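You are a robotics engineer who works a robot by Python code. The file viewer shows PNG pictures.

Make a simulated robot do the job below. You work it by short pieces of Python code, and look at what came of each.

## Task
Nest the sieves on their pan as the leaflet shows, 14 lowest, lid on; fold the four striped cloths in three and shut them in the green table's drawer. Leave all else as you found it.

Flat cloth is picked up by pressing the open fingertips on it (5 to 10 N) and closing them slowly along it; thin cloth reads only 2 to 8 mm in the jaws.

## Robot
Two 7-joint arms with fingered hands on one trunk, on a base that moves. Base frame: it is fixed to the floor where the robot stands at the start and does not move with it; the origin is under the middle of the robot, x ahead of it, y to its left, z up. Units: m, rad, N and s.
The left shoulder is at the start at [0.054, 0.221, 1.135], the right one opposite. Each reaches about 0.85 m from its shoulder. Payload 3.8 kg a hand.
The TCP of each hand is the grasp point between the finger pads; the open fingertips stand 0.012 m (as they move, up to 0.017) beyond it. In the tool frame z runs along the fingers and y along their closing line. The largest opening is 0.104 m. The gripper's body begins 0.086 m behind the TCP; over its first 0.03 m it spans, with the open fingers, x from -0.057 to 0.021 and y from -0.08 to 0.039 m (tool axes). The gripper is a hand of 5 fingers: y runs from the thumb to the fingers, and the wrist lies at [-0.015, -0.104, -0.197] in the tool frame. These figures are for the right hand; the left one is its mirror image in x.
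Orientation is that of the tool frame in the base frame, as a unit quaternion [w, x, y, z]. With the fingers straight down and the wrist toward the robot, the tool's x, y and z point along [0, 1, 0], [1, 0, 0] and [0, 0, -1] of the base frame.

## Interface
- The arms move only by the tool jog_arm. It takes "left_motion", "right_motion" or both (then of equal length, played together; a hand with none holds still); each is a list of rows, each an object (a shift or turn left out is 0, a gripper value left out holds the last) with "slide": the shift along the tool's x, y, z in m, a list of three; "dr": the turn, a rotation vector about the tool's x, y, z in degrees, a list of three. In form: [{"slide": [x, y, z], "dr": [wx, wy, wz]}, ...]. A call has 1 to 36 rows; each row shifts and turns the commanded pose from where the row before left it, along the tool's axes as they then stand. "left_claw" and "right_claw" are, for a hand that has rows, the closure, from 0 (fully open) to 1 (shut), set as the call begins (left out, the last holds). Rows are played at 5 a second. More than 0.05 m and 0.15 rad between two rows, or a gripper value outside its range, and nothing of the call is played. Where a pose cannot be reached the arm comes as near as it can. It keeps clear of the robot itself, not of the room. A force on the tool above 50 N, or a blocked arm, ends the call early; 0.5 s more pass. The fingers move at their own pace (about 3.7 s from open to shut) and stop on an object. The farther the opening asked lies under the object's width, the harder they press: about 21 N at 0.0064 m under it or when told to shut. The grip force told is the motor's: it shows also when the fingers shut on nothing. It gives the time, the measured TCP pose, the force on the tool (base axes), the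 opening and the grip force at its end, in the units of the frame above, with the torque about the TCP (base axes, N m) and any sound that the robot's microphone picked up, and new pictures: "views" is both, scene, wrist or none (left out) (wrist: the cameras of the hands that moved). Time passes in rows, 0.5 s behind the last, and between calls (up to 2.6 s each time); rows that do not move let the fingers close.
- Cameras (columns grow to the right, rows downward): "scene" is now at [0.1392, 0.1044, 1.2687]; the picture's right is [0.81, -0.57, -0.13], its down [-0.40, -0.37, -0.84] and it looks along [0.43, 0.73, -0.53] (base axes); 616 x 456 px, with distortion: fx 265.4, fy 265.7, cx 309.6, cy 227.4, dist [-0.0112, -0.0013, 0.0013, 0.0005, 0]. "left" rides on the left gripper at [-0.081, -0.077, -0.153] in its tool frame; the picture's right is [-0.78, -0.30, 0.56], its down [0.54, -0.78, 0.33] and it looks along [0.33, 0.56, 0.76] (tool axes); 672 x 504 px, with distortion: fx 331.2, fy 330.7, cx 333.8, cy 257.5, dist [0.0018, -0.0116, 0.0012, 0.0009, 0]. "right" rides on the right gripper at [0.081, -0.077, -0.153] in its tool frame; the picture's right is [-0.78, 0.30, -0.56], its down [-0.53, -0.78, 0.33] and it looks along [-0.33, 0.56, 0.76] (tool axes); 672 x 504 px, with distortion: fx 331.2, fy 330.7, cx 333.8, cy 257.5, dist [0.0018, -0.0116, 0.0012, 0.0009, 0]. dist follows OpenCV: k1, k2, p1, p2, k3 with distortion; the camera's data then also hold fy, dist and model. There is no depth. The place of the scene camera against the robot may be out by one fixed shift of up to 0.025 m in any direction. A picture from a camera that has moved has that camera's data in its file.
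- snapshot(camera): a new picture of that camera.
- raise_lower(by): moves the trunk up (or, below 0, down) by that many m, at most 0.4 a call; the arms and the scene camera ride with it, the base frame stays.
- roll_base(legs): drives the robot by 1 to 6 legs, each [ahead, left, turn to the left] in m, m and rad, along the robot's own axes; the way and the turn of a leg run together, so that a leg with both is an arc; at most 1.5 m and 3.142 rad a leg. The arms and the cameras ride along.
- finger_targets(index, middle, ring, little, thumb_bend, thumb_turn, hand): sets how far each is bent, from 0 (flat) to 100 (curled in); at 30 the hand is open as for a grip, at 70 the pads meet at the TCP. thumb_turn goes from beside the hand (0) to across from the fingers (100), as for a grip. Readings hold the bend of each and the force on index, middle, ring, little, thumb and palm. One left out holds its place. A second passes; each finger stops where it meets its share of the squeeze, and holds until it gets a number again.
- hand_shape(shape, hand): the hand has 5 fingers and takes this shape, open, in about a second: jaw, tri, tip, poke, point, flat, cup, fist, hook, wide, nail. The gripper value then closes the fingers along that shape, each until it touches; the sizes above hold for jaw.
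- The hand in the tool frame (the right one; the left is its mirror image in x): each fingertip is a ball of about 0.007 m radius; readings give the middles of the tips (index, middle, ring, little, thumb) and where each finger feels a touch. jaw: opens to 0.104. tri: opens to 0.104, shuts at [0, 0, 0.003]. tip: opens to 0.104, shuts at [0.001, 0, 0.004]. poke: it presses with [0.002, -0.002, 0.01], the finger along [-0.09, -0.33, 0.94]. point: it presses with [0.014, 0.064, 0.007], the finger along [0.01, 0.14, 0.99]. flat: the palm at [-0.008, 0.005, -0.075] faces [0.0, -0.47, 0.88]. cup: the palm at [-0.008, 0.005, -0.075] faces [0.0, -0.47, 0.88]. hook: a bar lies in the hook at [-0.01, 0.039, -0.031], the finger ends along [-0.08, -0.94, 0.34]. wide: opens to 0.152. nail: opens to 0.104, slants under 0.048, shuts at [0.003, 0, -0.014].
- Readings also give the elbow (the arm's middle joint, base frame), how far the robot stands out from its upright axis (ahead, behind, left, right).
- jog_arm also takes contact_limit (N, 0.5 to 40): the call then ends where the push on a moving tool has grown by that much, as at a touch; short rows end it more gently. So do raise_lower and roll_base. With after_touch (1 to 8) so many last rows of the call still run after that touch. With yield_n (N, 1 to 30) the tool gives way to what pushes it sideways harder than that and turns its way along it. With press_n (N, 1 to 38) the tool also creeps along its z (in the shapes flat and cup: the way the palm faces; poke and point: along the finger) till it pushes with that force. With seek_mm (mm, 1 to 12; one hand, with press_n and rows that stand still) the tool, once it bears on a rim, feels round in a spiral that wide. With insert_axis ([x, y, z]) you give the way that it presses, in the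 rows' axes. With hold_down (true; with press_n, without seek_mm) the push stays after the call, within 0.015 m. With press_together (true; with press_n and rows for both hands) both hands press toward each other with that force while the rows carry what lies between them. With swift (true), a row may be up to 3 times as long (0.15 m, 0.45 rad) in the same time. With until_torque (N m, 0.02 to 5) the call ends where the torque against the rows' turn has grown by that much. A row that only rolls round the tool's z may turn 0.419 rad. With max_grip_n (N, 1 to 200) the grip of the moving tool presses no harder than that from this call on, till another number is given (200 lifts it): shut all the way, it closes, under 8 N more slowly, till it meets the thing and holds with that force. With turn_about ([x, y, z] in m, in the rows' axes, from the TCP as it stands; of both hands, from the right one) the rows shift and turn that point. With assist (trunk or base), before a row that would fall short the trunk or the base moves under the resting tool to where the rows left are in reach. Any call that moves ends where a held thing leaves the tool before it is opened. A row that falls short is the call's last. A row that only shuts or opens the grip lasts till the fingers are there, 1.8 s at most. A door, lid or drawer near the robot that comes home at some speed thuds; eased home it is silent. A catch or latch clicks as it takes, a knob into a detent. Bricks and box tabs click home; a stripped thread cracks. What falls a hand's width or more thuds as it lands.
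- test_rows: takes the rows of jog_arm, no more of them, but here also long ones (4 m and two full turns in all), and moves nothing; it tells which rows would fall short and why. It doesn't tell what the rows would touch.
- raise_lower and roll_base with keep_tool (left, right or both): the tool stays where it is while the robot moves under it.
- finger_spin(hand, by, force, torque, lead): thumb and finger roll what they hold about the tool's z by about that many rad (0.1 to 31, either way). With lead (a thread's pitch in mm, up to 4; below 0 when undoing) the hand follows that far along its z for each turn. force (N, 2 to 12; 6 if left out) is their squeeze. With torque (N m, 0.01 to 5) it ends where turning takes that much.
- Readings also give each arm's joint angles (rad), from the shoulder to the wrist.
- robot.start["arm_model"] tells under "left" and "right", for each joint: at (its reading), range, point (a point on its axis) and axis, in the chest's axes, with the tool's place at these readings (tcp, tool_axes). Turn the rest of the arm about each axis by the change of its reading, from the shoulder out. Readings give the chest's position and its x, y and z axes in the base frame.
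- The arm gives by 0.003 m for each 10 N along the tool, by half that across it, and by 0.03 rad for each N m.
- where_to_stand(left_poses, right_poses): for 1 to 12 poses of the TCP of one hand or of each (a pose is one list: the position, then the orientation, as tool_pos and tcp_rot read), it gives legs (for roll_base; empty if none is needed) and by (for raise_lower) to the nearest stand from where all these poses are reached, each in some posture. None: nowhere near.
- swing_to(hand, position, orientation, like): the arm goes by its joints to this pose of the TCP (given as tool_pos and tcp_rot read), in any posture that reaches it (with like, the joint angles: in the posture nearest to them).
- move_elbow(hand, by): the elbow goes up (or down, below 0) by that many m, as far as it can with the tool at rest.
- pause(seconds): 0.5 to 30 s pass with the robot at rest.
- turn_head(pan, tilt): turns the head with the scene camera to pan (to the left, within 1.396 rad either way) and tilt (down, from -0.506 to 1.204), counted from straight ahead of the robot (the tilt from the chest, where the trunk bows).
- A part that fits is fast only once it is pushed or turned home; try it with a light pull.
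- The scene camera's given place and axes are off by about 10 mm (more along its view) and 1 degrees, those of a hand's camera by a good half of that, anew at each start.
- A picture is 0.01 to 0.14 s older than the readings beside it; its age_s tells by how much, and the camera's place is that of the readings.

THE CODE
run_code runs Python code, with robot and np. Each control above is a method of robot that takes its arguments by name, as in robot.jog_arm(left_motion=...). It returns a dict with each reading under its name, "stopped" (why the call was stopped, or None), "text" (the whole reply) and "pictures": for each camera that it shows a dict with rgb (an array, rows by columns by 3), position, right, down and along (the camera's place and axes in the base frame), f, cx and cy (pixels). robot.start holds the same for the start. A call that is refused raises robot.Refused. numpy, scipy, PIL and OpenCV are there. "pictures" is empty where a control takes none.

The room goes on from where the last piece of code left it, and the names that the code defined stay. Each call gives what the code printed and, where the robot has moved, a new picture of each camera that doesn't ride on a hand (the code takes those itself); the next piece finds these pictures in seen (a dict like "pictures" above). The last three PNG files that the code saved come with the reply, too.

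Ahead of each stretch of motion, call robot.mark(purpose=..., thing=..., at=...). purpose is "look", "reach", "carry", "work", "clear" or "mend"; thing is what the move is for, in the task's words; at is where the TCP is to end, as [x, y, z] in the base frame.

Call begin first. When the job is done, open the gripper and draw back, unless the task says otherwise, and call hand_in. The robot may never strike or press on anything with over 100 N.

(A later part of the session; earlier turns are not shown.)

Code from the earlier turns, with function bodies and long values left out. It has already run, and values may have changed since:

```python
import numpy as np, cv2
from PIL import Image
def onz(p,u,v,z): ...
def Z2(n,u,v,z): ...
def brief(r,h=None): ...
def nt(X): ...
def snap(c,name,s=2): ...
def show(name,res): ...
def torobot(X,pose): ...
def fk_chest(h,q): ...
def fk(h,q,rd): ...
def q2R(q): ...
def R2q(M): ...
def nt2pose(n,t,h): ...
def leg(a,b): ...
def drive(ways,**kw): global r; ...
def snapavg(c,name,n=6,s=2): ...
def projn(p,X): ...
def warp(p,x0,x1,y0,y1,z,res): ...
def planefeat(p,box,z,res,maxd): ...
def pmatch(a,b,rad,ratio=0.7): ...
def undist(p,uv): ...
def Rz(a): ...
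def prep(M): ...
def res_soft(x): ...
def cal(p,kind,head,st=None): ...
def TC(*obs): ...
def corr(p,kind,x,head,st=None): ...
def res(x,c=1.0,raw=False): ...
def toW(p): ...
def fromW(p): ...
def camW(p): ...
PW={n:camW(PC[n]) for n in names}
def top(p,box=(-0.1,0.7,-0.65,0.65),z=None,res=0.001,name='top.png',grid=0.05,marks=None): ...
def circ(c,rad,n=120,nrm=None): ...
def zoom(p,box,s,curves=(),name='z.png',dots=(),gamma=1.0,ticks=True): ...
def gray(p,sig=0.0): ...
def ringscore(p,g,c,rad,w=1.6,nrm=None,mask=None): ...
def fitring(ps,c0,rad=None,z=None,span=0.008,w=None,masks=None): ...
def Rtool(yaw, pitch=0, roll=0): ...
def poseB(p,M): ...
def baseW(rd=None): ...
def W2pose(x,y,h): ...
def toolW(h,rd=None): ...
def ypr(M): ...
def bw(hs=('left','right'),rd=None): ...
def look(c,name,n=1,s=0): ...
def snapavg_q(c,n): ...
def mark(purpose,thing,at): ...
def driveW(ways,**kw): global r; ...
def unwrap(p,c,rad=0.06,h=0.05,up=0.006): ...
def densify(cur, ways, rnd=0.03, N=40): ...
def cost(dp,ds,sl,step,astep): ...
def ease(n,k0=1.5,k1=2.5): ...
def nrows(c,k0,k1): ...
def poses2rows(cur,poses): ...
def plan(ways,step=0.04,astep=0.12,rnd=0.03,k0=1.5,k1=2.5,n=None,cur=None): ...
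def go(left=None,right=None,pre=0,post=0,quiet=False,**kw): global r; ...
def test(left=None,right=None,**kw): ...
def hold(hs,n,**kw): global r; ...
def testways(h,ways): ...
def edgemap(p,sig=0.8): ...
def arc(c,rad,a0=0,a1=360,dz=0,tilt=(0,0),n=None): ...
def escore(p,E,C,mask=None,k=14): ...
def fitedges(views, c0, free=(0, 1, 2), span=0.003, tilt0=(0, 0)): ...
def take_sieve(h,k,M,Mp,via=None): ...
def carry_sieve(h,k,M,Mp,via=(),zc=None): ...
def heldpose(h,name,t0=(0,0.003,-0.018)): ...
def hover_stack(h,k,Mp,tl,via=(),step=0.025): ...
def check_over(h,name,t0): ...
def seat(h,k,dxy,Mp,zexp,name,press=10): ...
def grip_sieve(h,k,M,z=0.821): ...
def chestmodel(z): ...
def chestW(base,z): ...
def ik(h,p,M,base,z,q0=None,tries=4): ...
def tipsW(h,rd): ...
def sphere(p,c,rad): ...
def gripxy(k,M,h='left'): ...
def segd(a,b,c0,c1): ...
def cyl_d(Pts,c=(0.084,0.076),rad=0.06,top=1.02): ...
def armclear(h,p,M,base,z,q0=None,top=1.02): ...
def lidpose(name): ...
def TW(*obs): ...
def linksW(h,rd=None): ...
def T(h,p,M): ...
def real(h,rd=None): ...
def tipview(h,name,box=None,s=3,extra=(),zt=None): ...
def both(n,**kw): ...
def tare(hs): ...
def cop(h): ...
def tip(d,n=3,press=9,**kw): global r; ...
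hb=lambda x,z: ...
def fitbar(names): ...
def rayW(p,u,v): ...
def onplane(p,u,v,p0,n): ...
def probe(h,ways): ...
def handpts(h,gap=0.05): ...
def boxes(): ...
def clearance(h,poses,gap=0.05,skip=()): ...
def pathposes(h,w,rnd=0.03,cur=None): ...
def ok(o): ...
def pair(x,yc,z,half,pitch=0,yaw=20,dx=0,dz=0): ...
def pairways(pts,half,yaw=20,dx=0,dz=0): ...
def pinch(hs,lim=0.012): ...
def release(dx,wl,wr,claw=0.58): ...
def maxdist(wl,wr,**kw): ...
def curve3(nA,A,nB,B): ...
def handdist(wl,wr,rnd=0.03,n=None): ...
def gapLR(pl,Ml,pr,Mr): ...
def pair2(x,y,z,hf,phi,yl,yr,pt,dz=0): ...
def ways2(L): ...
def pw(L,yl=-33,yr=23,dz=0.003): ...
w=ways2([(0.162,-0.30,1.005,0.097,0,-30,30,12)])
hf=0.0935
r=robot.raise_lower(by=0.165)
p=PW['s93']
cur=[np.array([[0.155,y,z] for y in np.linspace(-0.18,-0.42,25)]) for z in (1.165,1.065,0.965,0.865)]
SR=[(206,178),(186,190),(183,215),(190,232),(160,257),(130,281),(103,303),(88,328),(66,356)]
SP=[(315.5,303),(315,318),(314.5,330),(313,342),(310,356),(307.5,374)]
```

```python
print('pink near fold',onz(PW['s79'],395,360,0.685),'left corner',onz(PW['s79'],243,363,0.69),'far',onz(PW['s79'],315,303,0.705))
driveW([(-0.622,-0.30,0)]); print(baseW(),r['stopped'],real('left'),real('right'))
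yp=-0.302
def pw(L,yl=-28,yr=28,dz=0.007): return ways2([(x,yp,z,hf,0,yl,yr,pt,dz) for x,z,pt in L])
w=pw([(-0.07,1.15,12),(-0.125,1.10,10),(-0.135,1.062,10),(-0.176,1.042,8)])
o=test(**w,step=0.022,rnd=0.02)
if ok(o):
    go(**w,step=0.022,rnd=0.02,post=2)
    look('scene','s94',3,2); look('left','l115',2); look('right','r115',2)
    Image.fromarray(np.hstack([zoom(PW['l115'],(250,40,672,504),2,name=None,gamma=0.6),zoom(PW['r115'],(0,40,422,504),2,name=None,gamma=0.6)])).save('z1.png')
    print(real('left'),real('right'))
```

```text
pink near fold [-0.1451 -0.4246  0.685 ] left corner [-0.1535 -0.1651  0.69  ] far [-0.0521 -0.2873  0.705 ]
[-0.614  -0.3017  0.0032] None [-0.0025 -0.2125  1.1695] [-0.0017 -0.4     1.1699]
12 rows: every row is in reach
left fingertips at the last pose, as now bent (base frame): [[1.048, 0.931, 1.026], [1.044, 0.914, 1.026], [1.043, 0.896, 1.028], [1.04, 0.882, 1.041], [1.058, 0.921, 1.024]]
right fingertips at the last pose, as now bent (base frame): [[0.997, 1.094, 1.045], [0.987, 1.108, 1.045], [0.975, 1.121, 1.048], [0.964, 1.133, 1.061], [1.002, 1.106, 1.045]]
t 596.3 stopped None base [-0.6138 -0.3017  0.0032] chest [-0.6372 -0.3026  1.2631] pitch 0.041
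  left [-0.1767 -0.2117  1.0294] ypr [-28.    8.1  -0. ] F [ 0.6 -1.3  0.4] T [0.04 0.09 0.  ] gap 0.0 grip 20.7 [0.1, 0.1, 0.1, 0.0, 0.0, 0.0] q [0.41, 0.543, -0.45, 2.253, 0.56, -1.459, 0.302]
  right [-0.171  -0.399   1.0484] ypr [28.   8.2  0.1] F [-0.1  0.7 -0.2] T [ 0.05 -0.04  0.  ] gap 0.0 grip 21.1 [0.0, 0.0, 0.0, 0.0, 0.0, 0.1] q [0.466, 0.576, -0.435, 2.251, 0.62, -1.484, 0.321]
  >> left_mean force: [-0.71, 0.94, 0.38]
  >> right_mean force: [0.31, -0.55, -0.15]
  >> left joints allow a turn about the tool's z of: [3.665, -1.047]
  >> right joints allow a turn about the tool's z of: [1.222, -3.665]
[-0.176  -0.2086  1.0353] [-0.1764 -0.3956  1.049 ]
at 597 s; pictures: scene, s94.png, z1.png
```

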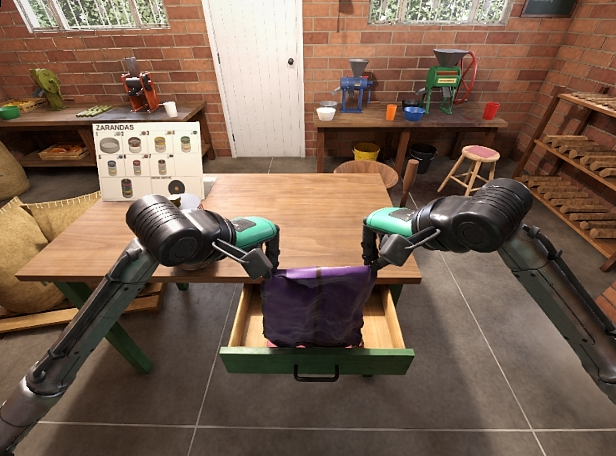

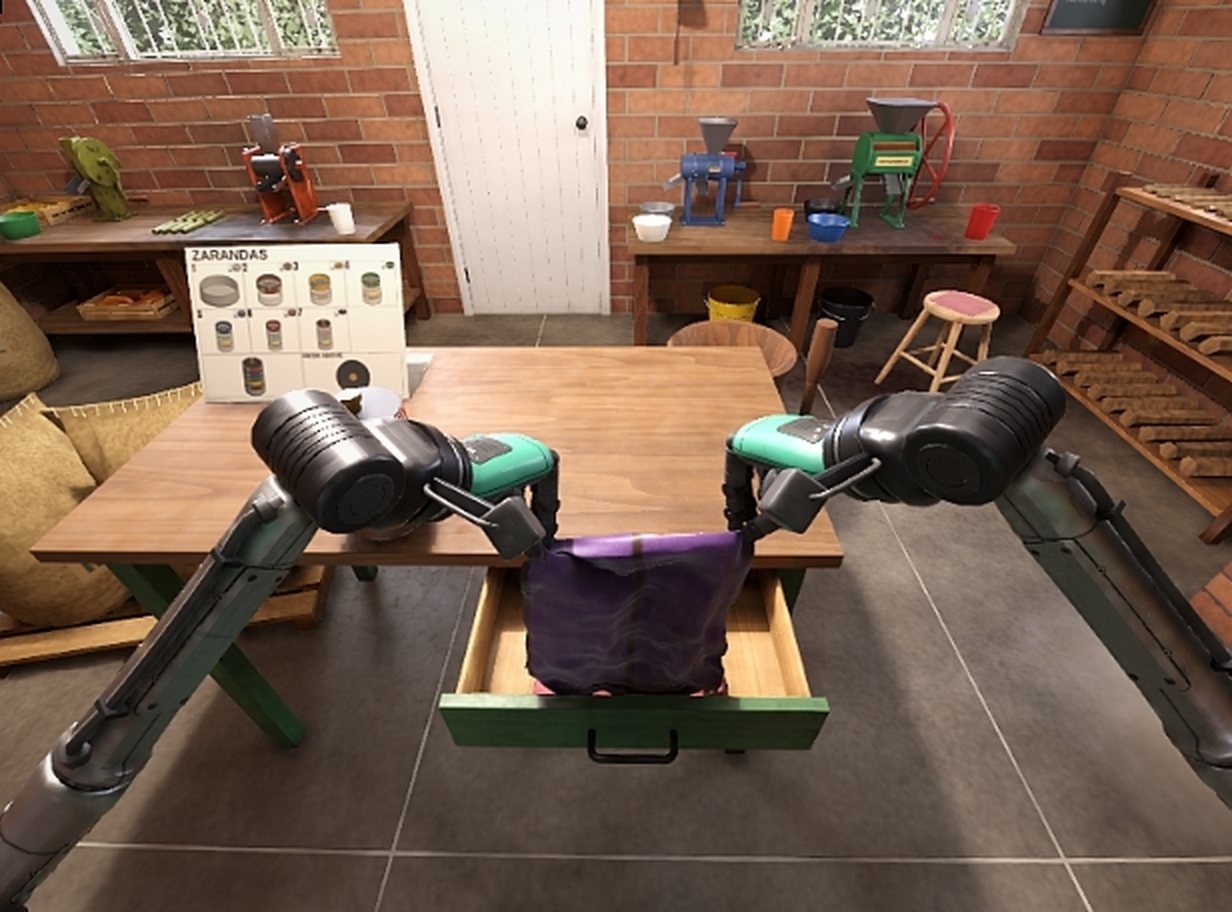

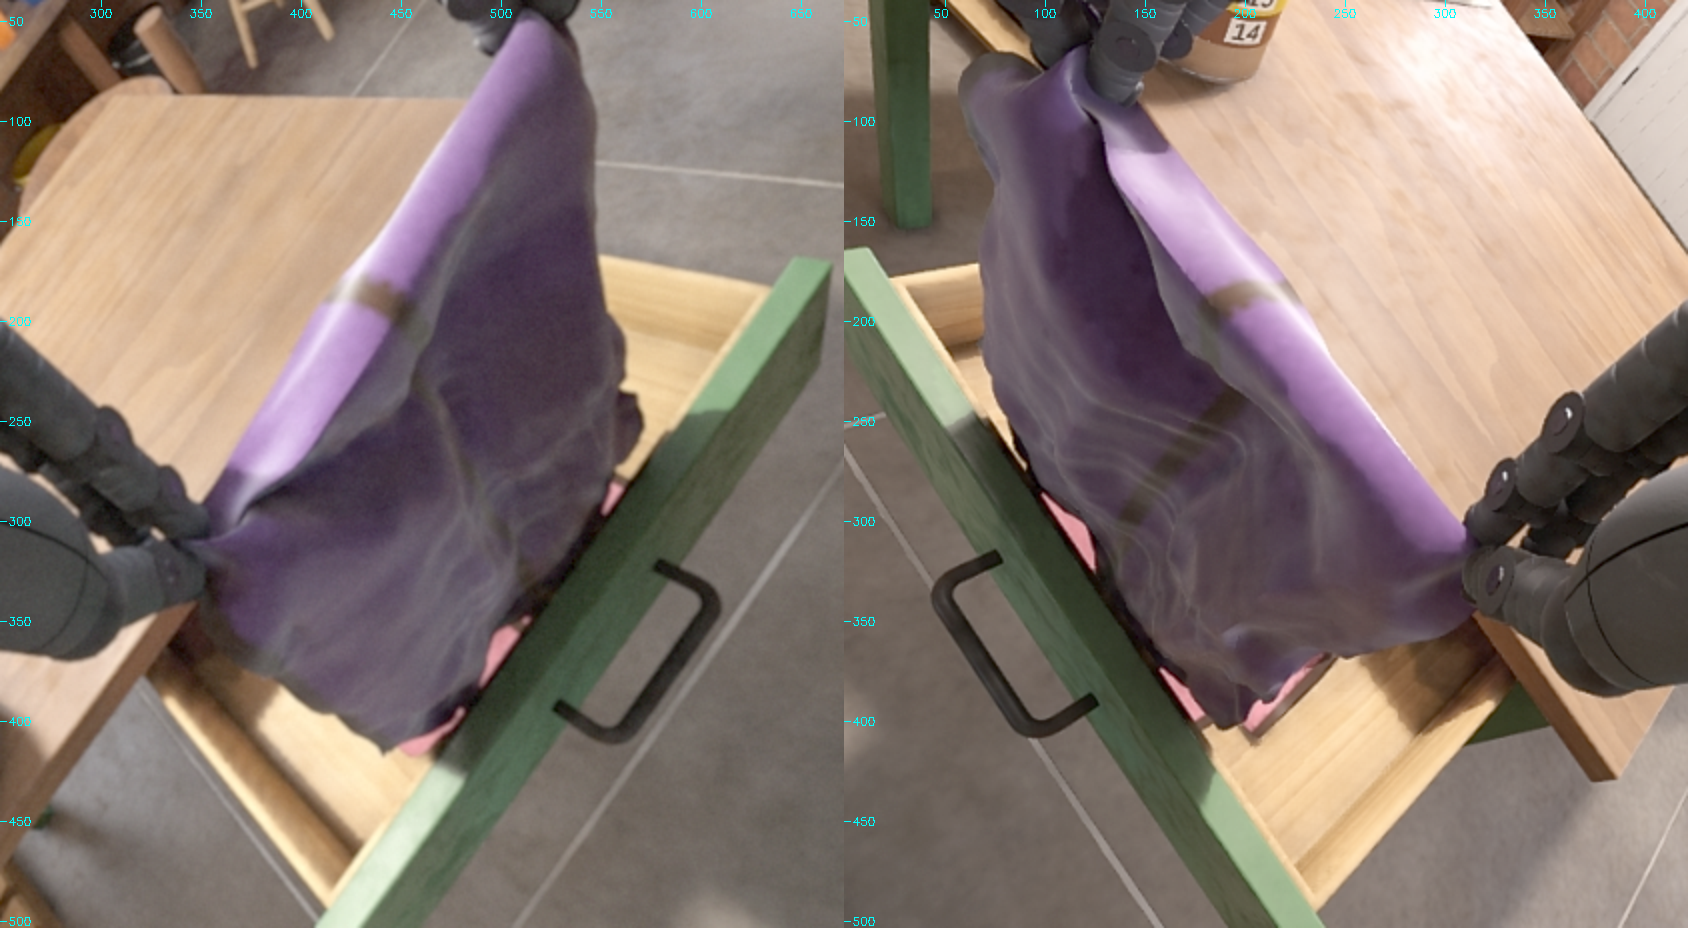

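```python
w=pw([(-0.172,1.030,8),(-0.125,1.003,9),(-0.08,0.969,10),(-0.045,0.934,10),(-0.024,0.910,10)])
o=test(**w,step=0.017,rnd=0.012)
if ok(o):
    mark('work','purple striped cloth',[-0.024,yp,0.91])
    go(**w,step=0.017,rnd=0.012,post=1)
    look('scene','s95',4); look('left','l116',2); look('right','r116',2)
    zoom(PW['s95'],(230,250,400,385),7,name='z2.png',gamma=0.6)
    Image.fromarray(np.hstack([zoom(PW['l116'],(250,40,672,504),2,name=None,gamma=0.6),zoom(PW['r116'],(0,40,422,504),2,name=None,gamma=0.6)])).save('z1.png')
    print(real('left'),real('right'))
```

```text
14 rows: every row is in reach
left fingertips at the last pose, as now bent (base frame): [[0.901, 0.891, 0.893], [0.897, 0.873, 0.893], [0.897, 0.855, 0.896], [0.894, 0.841, 0.909], [0.911, 0.881, 0.891]]
right fingertips at the last pose, as now bent (base frame): [[0.85, 1.054, 0.913], [0.841, 1.068, 0.913], [0.829, 1.081, 0.916], [0.818, 1.093, 0.929], [0.856, 1.066, 0.913]]
t 600.0 stopped None base [-0.6138 -0.3017  0.0032] chest [-0.6369 -0.3025  1.2631] pitch 0.042
  left [-0.0246 -0.2109  0.8968] ypr [-28.1   9.8   0.1] F [ 0.4 -1.8  0.4] T [0.04 0.07 0.02] gap 0.0 grip 21.0 [0.1, 0.0, 0.0, 0.0, 0.1, 0.1] q [0.578, 0.351, -0.56, 1.473, 0.562, -0.951, -0.002]
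  right [-0.0182 -0.3986  0.9164] ypr [28.1  9.8 -0.1] F [-0.3  0.9 -0.2] T [ 0.05 -0.04  0.  ] gap 0.0 grip 20.6 [0.0, 0.0, 0.0, 0.1, 0.0, 0.0] q [0.611, 0.379, -0.559, 1.492, 0.592, -0.986, 0.01]
  >> left joints allow a turn about the tool's z of: [1.396, -2.269]
  >> right joints allow a turn about the tool's z of: [2.269, -1.396]
[-0.0241 -0.2078  0.9027] [-0.0235 -0.3952  0.9169]
at 600 s; pictures: scene, z2.png, z1.png
```

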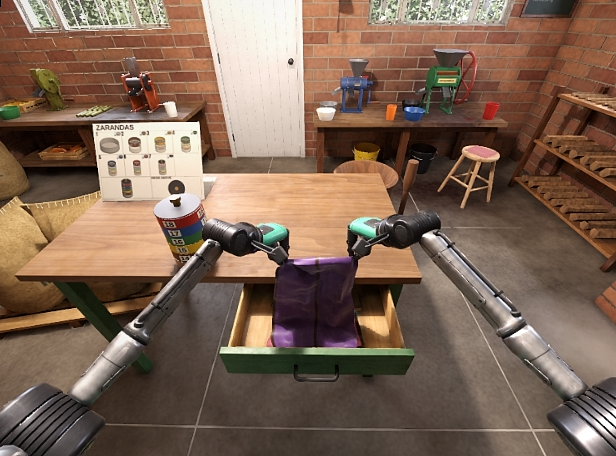

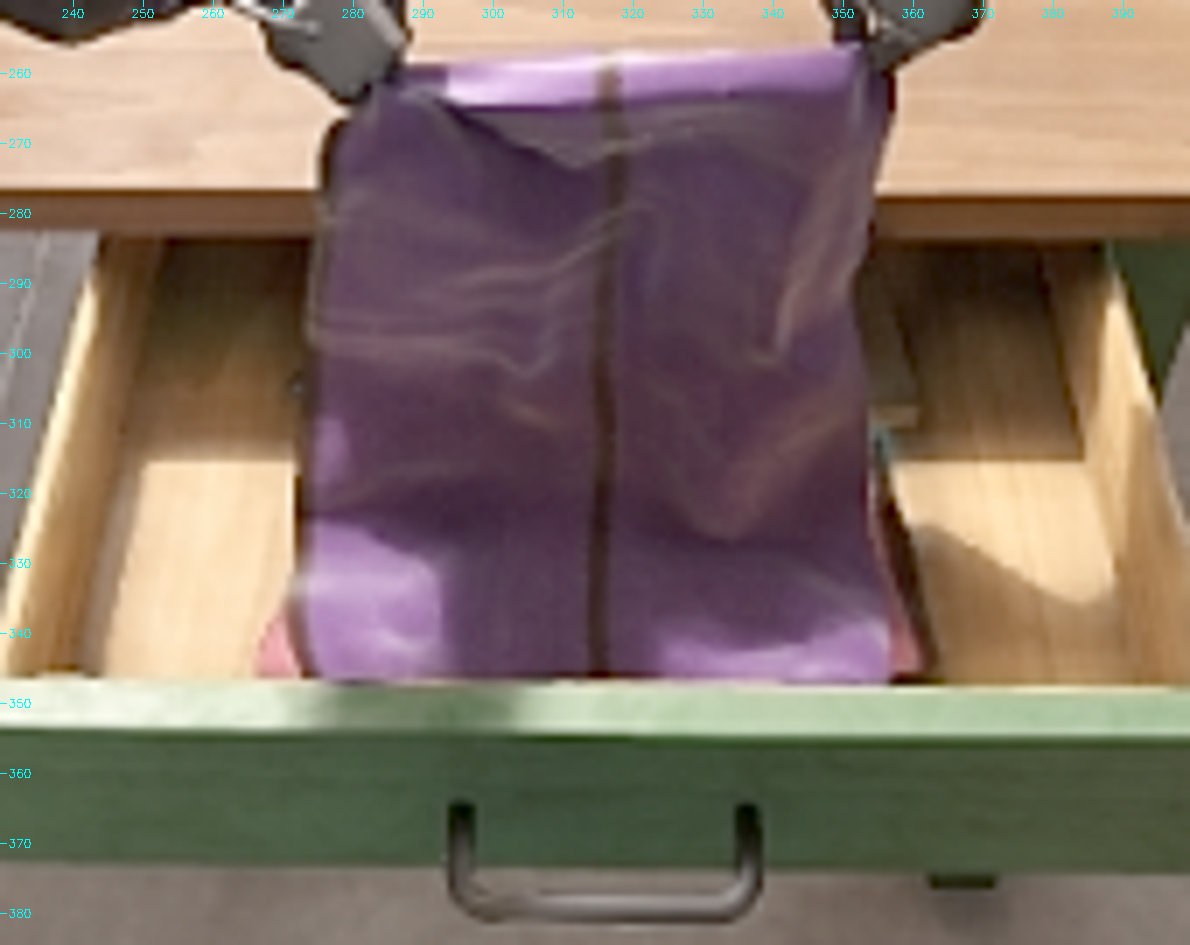

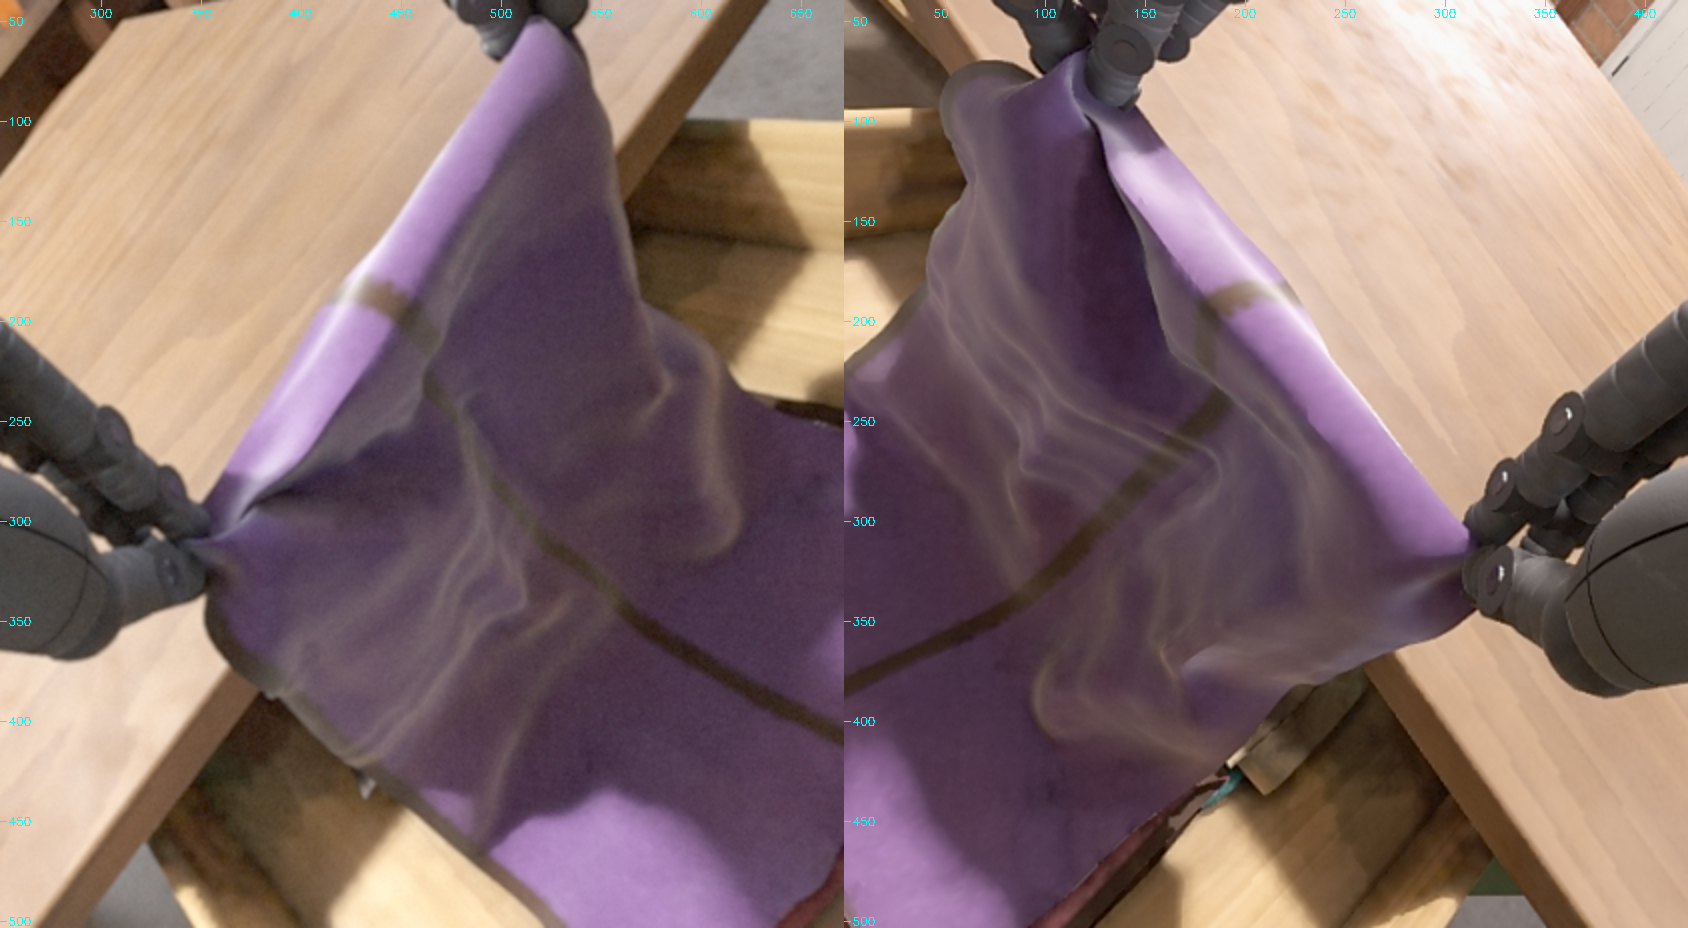

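```python
SL=[(428,186),(450,196),(464,226),(485,268),(510,300),(545,328),(565,350),(600,374),(640,394),(670,404)]
SR=[(212,185),(186,192),(183,215),(188,238),(160,268),(125,301),(105,324),(80,345),(40,364),(0,381)]
prev=None;s_=0
for X,e in curve3('l116',SL,'r116',SR):
    if prev is not None: s_+=np.linalg.norm(X-prev)
    prev=X; print(X,e,round(s_,3))
print('end',[onz(PW['l116'],u,v,0.70) for u,v in [(637,500),(668,470)]])
```

```text
[-0.0283 -0.2986  0.9042] [0.0003, 0.0003] 0
[-0.0433 -0.2977  0.9017] [0.0, 0.0] 0.015
[-0.0299 -0.3024  0.8563] [0.0, 0.0] 0.063
[-0.0301 -0.2978  0.8025] [0.0001, 0.0001] 0.117
[-0.04   -0.2946  0.7575] [0.0001, 0.0001] 0.163
[-0.0587 -0.2969  0.7114] [0.0001, 0.0001] 0.213
[-0.0715 -0.2947  0.6762] [0.0001, 0.0001] 0.25
[-0.1002 -0.2925  0.6678] [0.0002, 0.0002] 0.28
[-0.1295 -0.2924  0.6786] [0.0, 0.0] 0.312
[-0.1387 -0.2949  0.6899] [0.0081, 0.0081] 0.326
end [array([-0.1605, -0.2247,  0.7   ]), array([-0.1644, -0.2531,  0.7   ])]
at 600 s; pictures: none, as the robot has not moved
```

```python
print(r['time_s'],real('left'),real('right'),r['left_finger_force'],r['right_finger_force'])
w=pw([(-0.032,0.900,10),(-0.076,0.877,10),(-0.122,0.846,9),(-0.172,0.805,8)])
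o=test(**w,step=0.017,rnd=0.012)
cl={h:clearance(h,pathposes(h,w[h],0.012),gap=0.0) for h in w}; print(cl)
if ok(o) and all(cl[h]['top'][0]>0.008 and cl[h]['front'][0]>0.008 for h in w):
    mark('work','purple striped cloth',[-0.172,yp,0.805])
    go(**w,step=0.017,rnd=0.012,post=1)
    look('scene','s96',4); look('left','l117',2); look('right','r117',2)
    zoom(PW['s96'],(230,260,400,385),7,name='z2.png',gamma=0.7)
    Image.fromarray(np.hstack([zoom(PW['l117'],(250,0,672,464),2,name=None,gamma=0.65),zoom(PW['r117'],(0,0,422,464),2,name=None,gamma=0.65)])).save('z1.png')
    print(real('left'),real('right'))
```

```text
600.0 [-0.0241 -0.2078  0.9027] [-0.0235 -0.3952  0.9169] 21.0 20.6
13 rows: every row is in reach
left fingertips at the last pose, as now bent (base frame): [[1.044, 0.931, 0.788], [1.04, 0.914, 0.788], [1.039, 0.895, 0.791], [1.036, 0.882, 0.804], [1.054, 0.921, 0.787]]
right fingertips at the last pose, as now bent (base frame): [[0.993, 1.093, 0.808], [0.984, 1.107, 0.807], [0.972, 1.121, 0.81], [0.96, 1.132, 0.824], [0.998, 1.105, 0.808]]
{'left': {'top': (0.075, 25, 1), 'front': (0.015, 70, 3), 'lw': (0.09, 70, 2), 'rw': (0.267, 70, 4), 'stack': np.float64(0.189)}, 'right': {'top': (0.09, 38, 1), 'front': (0.035, 70, 3), 'lw': (0.285, 70, 4), 'rw': (0.091, 70, 2), 'stack': np.float64(0.388)}}
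t 603.5 stopped None base [-0.6138 -0.3017  0.0032] chest [-0.6373 -0.3027  1.2631] pitch 0.041
  left [-0.1734 -0.2121  0.7919] ypr [-27.8   8.1   0.1] F [ 0.4 -0.9  0.5] T [0.02 0.09 0.  ] gap 0.0 grip 21.4 [0.0, 0.0, 0.1, 0.1, 0.1, 0.0] q [0.094, 0.475, -0.565, 1.805, 0.311, -0.799, 0.162]
  right [-0.1668 -0.3988  0.8111] ypr [27.8  7.9  0. ] F [-0.   0.3 -0.1] T [ 0.06 -0.02  0.03] gap 0.0 grip 21.2 [0.0, 0.0, 0.0, 0.0, 0.1, 0.0] q [0.12, 0.52, -0.562, 1.848, 0.349, -0.845, 0.188]
  >> left joints allow a turn about the tool's z of: [3.491, -0.873]
  >> right joints allow a turn about the tool's z of: [1.047, -3.491]
[-0.1727 -0.209   0.7978] [-0.1721 -0.3954  0.8117]
at 604 s; pictures: scene, z2.png, z1.png
```

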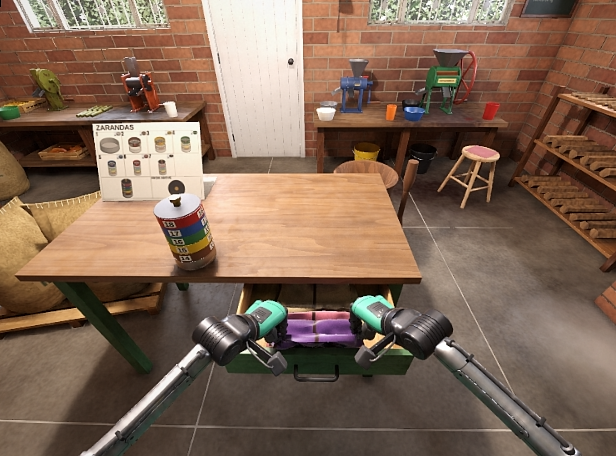

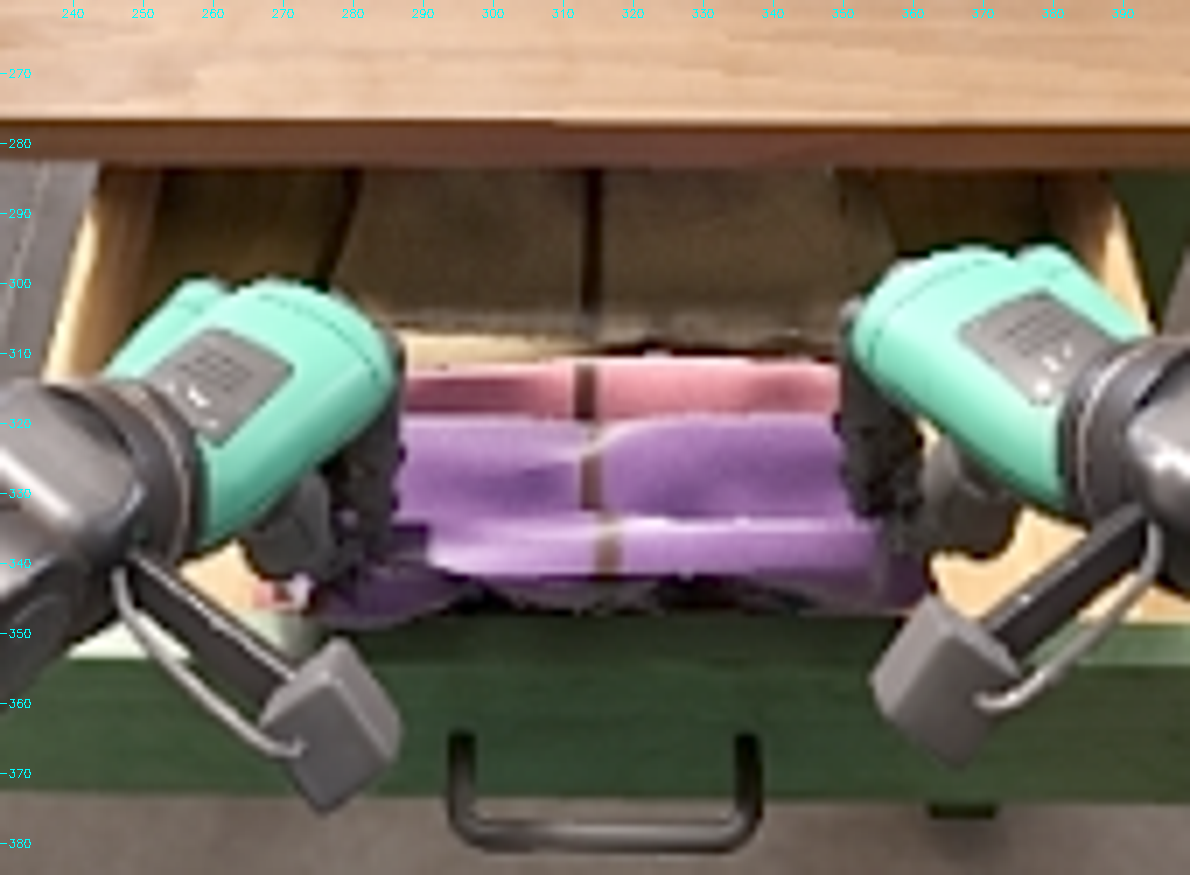

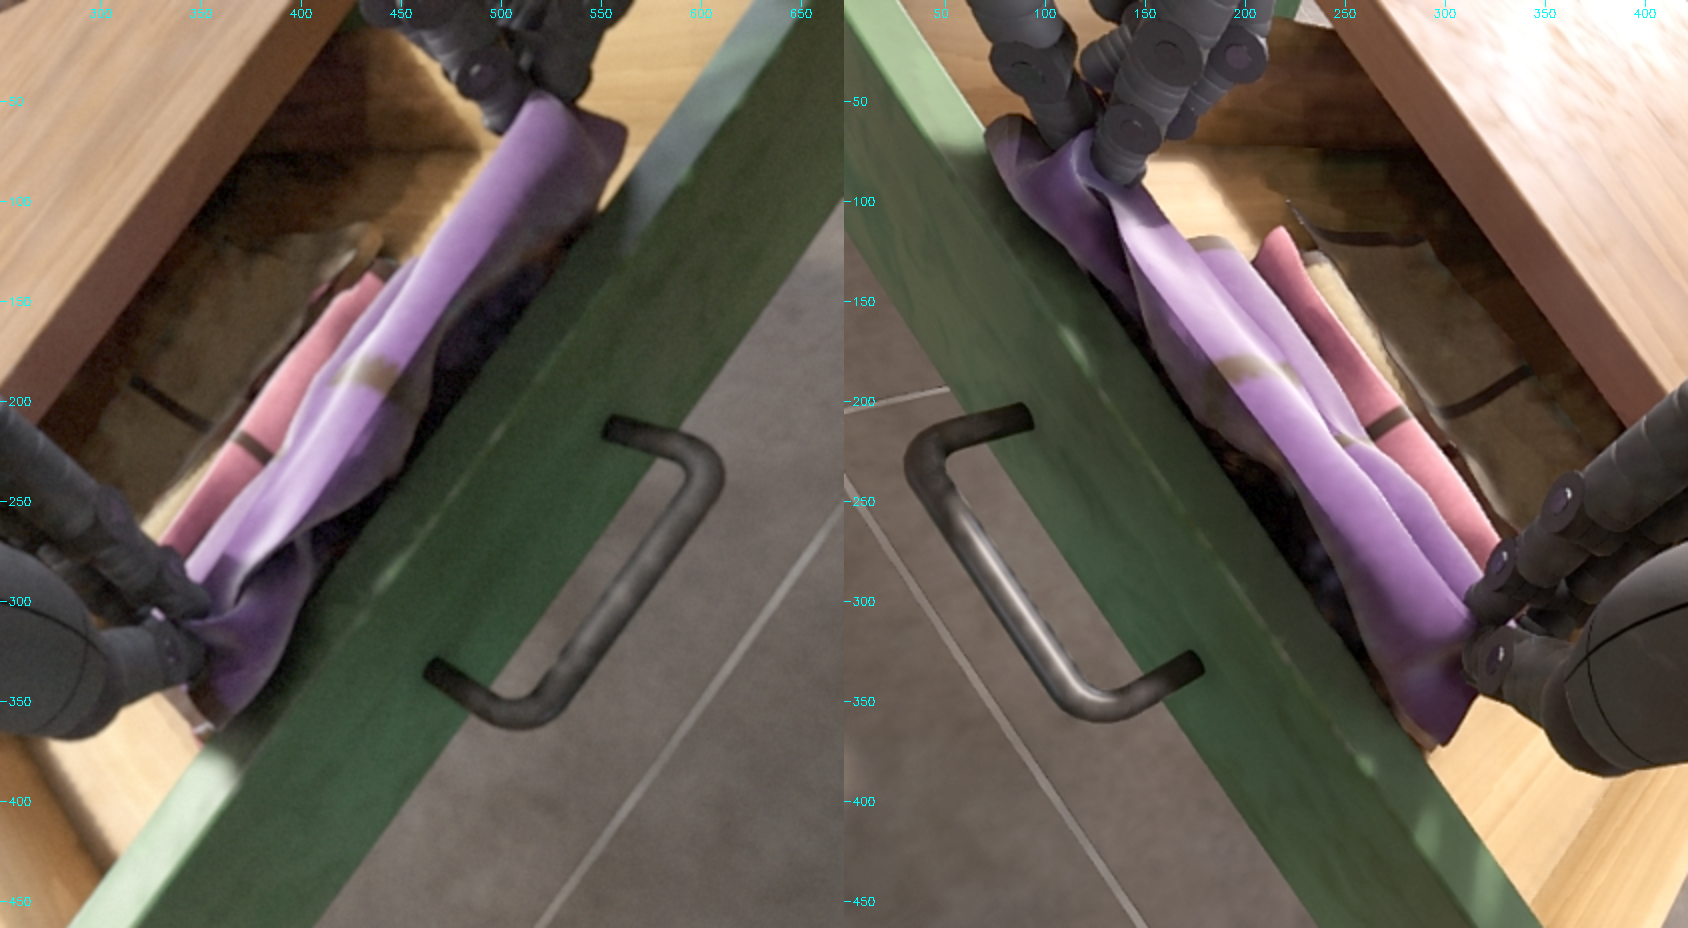

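```python
print('purple fold',TW(('s96',314.5,320.5),('r117',256,219),('l117',386,229)))
print('pink edge',TW(('s96',313.3,311.7),('r117',279,205),('l117',369,218)))
print('left fold corner',TW(('r117',190,118),('s96',275,319)), onz(PW['r117'],190,118,0.715))
for z in (0.70,0.715,0.73): print(z,onz(PW['s96'],314.5,320,z),onz(PW['s96'],313.3,311.7,z),onz(PW['s96'],335,318.7,z))
for x,z,pt in [(-0.075,0.735,12),(-0.07,0.732,16),(-0.066,0.73,20),(-0.066,0.73,24)]:
    w=pw([(x,z,pt)],yl=-24,yr=24,dz=0.002)
    print(x,z,pt,[(h,[clearance(h,[w[h][0]],gap=g)[k][0] for k in ('top','front') for g in (0,0.024)]) for h in w])
```

```text
purple fold (array([-0.0734, -0.2923,  0.694 ]), [0.0014, 0.0036, 0.0029])
pink edge (array([-0.0505, -0.2911,  0.7043]), [0.0014, 0.0006, 0.001])
left fold corner (array([-0.0788, -0.1785,  0.706 ]), [0.0024, 0.0024]) [-0.0897 -0.1861  0.715 ]
0.7 [-0.0745 -0.2933  0.7   ] [-0.0471 -0.2898  0.7   ] [-0.0698 -0.353   0.7   ]
0.715 [-0.0838 -0.2932  0.715 ] [-0.0569 -0.2898  0.715 ] [-0.0791 -0.3517  0.715 ]
0.73 [-0.093  -0.2932  0.73  ] [-0.0668 -0.2898  0.73  ] [-0.0885 -0.3503  0.73  ]
-0.075 0.735 12 [('left', [0.02, 0.017, 0.032, 0.032]), ('right', [0.015, 0.012, 0.04, 0.04])]
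-0.07 0.732 16 [('left', [0.018, 0.015, 0.031, 0.031]), ('right', [0.013, 0.01, 0.039, 0.039])]
-0.066 0.73 20 [('left', [0.017, 0.014, 0.031, 0.031]), ('right', [0.012, 0.01, 0.037, 0.037])]
-0.066 0.73 24 [('left', [0.019, 0.017, 0.027, 0.027]), ('right', [0.015, 0.012, 0.033, 0.033])]
at 604 s; pictures: none, as the robot has not moved
```

```python
w=ways2([(-0.136,yp,0.786,hf,1,-27,27,9,0.005),(-0.103,yp,0.762,hf,2,-25,25,13,0.003),(-0.074,yp,0.729,hf,3,-24,24,18,0.001)])
o=test(**w,step=0.015,rnd=0.012)
cl={h:clearance(h,pathposes(h,w[h],0.012),gap=0.0) for h in w}; print(cl)
if ok(o) and all(cl[h]['top'][0]>0.008 and cl[h]['front'][0]>0.008 for h in w):
    mark('work','purple striped cloth',[-0.074,yp,0.729])
    go(**w,step=0.015,rnd=0.012,post=1)
    look('scene','s97',4); look('left','l118',2); look('right','r118',2)
    zoom(PW['s97'],(230,260,400,385),7,name='z2.png',gamma=0.7)
    Image.fromarray(np.hstack([zoom(PW['l118'],(250,0,672,504),2,name=None,gamma=0.65),zoom(PW['r118'],(0,0,422,504),2,name=None,gamma=0.65)])).save('z1.png')
    print(real('left'),real('right'))
```

```text
11 rows: every row is in reach
left fingertips at the last pose, as now bent (base frame): [[0.951, 0.907, 0.719], [0.949, 0.889, 0.719], [0.95, 0.87, 0.721], [0.949, 0.856, 0.734], [0.961, 0.897, 0.715]]
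right fingertips at the last pose, as now bent (base frame): [[0.892, 1.065, 0.728], [0.884, 1.08, 0.727], [0.873, 1.094, 0.73], [0.865, 1.108, 0.743], [0.899, 1.077, 0.726]]
{'left': {'top': (0.029, 66, 6), 'front': (0.013, 5, 3), 'lw': (0.06, 66, 11), 'rw': (0.256, 66, 13), 'stack': np.float64(0.211)}, 'right': {'top': (0.015, 66, 6), 'front': (0.032, 5, 3), 'lw': (0.272, 66, 13), 'rw': (0.056, 66, 11), 'stack': np.float64(0.402)}}
t 606.4 stopped None base [-0.6138 -0.3017  0.0032] chest [-0.6372 -0.3026  1.2631] pitch 0.041
  left [-0.0782 -0.2127  0.7223] ypr [-24.1  18.2  -0.3] F [ 0.2 -0.5  0.3] T [0.05 0.06 0.04] gap 0.0 grip 20.8 [0.0, 0.1, 0.0, 0.0, 0.1, 0.0] q [0.304, 0.3, -0.614, 1.218, 0.367, -0.33, 0.056]
  right [-0.0638 -0.3995  0.7307] ypr [24.3 18.2 -0.2] F [-0.3 -1.1  0.1] T [ 0.12 -0.02  0.1 ] gap 0.0 grip 21.2 [0.2, 0.0, 0.1, 0.1, 0.0, 0.1] q [0.339, 0.318, -0.623, 1.204, 0.393, -0.339, 0.054]
  >> left joints allow a turn about the tool's z of: [0.175, -0.524]
  >> right joints allow a turn about the tool's z of: [0.524, -0.175]
[-0.0787 -0.2092  0.728 ] [-0.0689 -0.3958  0.7307]
at 606 s; pictures: scene, z2.png, z1.png
```

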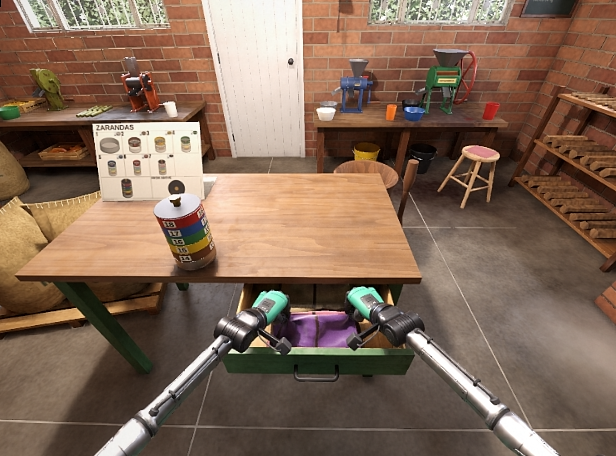

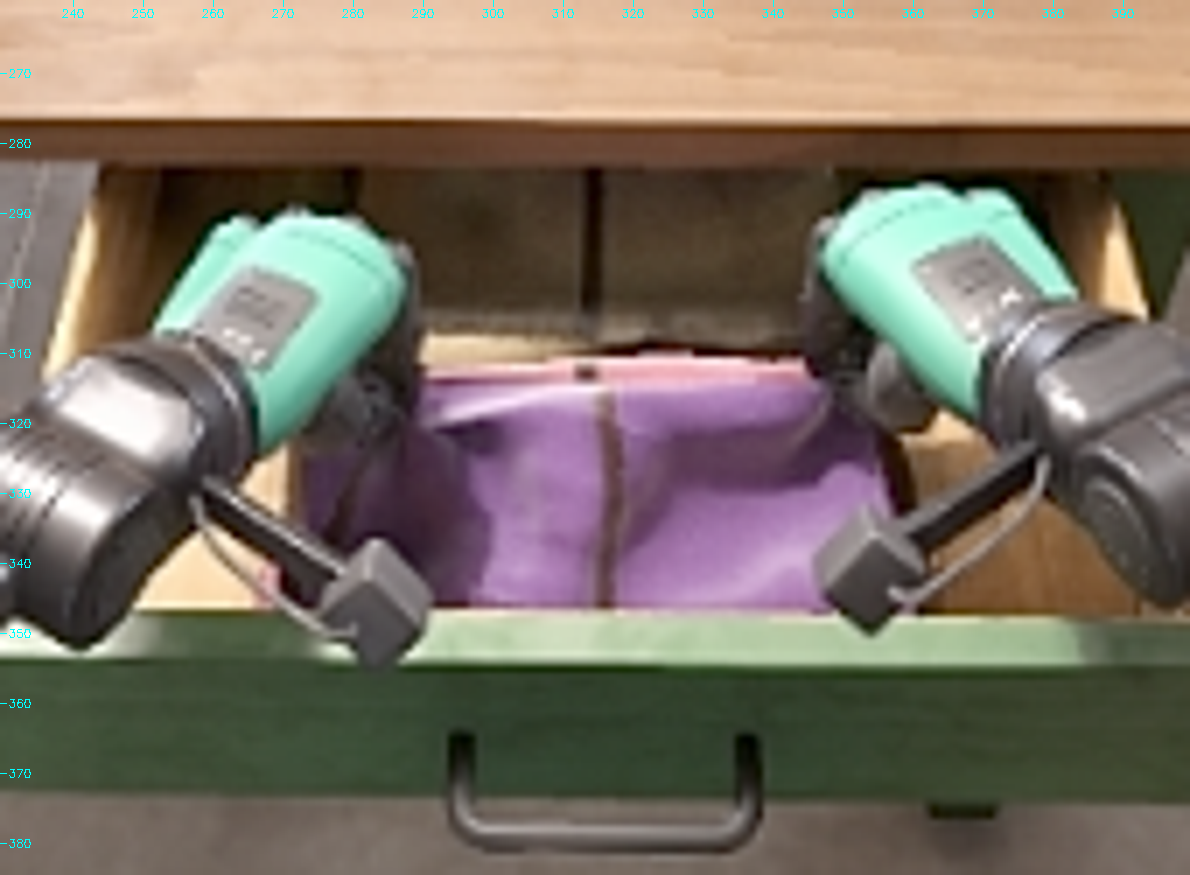

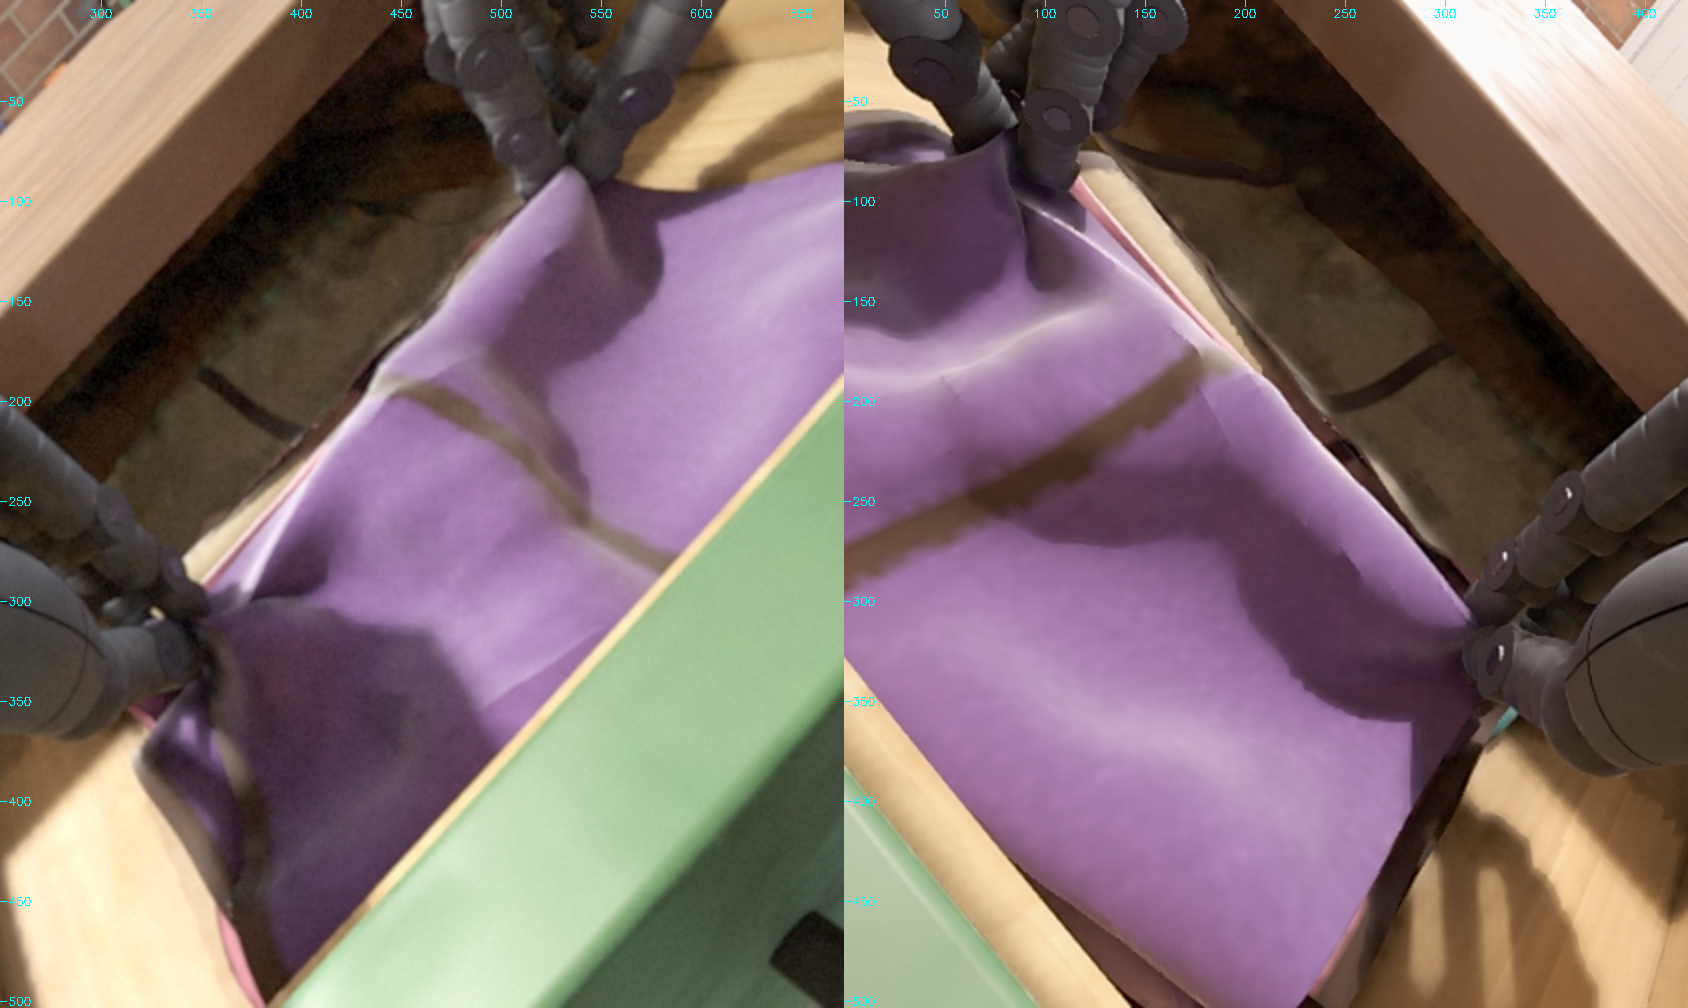

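```python
mark('clear','purple striped cloth',[-0.13,yp,0.87])
w=ways2([(-0.072,yp,0.722,hf-0.001,3,-24,24,19,0.0)])
go(**w,n=2,quiet=True)
w=ways2([(-0.071,yp,0.725,hf-0.001,3,-24,24,19,0.0)])
go(**w,n=3,post=2,left_claw=0.78,right_claw=0.78)
w=ways2([(-0.075,yp,0.742,hf,3,-24,24,19),(-0.10,yp,0.775,hf,2,-24,24,19),(-0.115,yp,0.83,0.10,0,-24,24,18),(-0.12,yp,0.88,0.115,0,-24,24,16)])
o=test(**w,step=0.025,rnd=0.015)
cl={h:clearance(h,pathposes(h,w[h],0.015),gap=0.024) for h in w}; print(cl)
if ok(o) and all(cl[h]['top'][0]>0.004 for h in w):
    go(**w,step=0.025,rnd=0.015,k0=2.5)
look('scene','s98',4); look('left','l119',2); look('right','r119',2)
zoom(PW['s98'],(230,260,400,385),7,name='z2.png',gamma=0.75)
Image.fromarray(np.hstack([zoom(PW['l119'],(250,40,672,504),2,name=None,gamma=0.75),zoom(PW['r119'],(0,40,422,504),2,name=None,gamma=0.75)])).save('z1.png')
```

```text
t 608.5 stopped None base [-0.6138 -0.3017  0.0032] chest [-0.6373 -0.3026  1.2631] pitch 0.041
  left [-0.0754 -0.2135  0.719 ] ypr [-23.8  19.1   0.1] F [ 0.4 -0.4  0.2] T [0.05 0.06 0.03] gap 0.0238 grip 0.1 [0.1, 0.1, 0.0, 0.0, 0.0, 0.1] q [0.3, 0.279, -0.6, 1.192, 0.342, -0.302, 0.054]
  right [-0.0611 -0.3983  0.7247] ypr [23.5 19.1  0.4] F [ 0.1 -1.3  0.2] T [ 0.11 -0.    0.13] gap 0.0238 grip 0.1 [0.0, 0.0, 0.1, 0.1, 0.1, 0.0] q [0.349, 0.305, -0.63, 1.162, 0.407, -0.297, 0.051]
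  >> left_mean force: [-0.53, 0.22, 0.31]
  >> right_mean force: [-0.37, 1.18, -0.07]
  >> left joints allow a turn about the tool's z of: [0.175, -0.524]
  >> right joints allow a turn about the tool's z of: [0.524, -0.175]
9 rows: every row is in reach
left fingertips at the last pose, as now bent (base frame): [[0.983, 0.896, 0.875], [0.98, 0.88, 0.875], [0.978, 0.864, 0.878], [0.978, 0.849, 0.891], [1.019, 0.885, 0.866]]
right fingertips at the last pose, as now bent (base frame): [[0.924, 1.091, 0.881], [0.913, 1.104, 0.882], [0.903, 1.118, 0.884], [0.895, 1.129, 0.897], [0.948, 1.119, 0.872]]
{'left': {'top': (0.023, 0, 6), 'front': (0.021, 8, 8), 'lw': (0.056, 0, 11), 'rw': (0.253, 0, 13), 'stack': np.float64(0.211)}, 'right': {'top': (0.009, 0, 6), 'front': (0.036, 0, 8), 'lw': (0.27, 1, 13), 'rw': (0.049, 0, 11), 'stack': np.float64(0.4)}}
t 610.8 stopped None base [-0.6138 -0.3017  0.0032] chest [-0.6373 -0.3026  1.263 ] pitch 0.041
  left [-0.12   -0.1903  0.8743] ypr [-23.9  16.2  -0.2] F [ 0.5 -0.2  0.2] T [0.04 0.07 0.  ] gap 0.0238 grip 0.1 [0.0, 0.0, 0.1, 0.0, 0.1, 0.0] q [0.147, 0.476, -0.442, 1.89, 0.36, -0.833, 0.155]
  right [-0.1155 -0.4197  0.8807] ypr [24.  16.  -0.3] F [ 0.  -0.9  0.2] T [0.09 0.03 0.09] gap 0.0238 grip 0.1 [0.1, 0.0, 0.0, 0.0, 0.0, 0.0] q [0.164, 0.508, -0.443, 1.899, 0.372, -0.845, 0.176]
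  >> left joints allow a turn about the tool's z of: [3.491, -0.873]
  >> right joints allow a turn about the tool's z of: [1.047, -3.491]
at 611 s; pictures: scene, z2.png, z1.png
```

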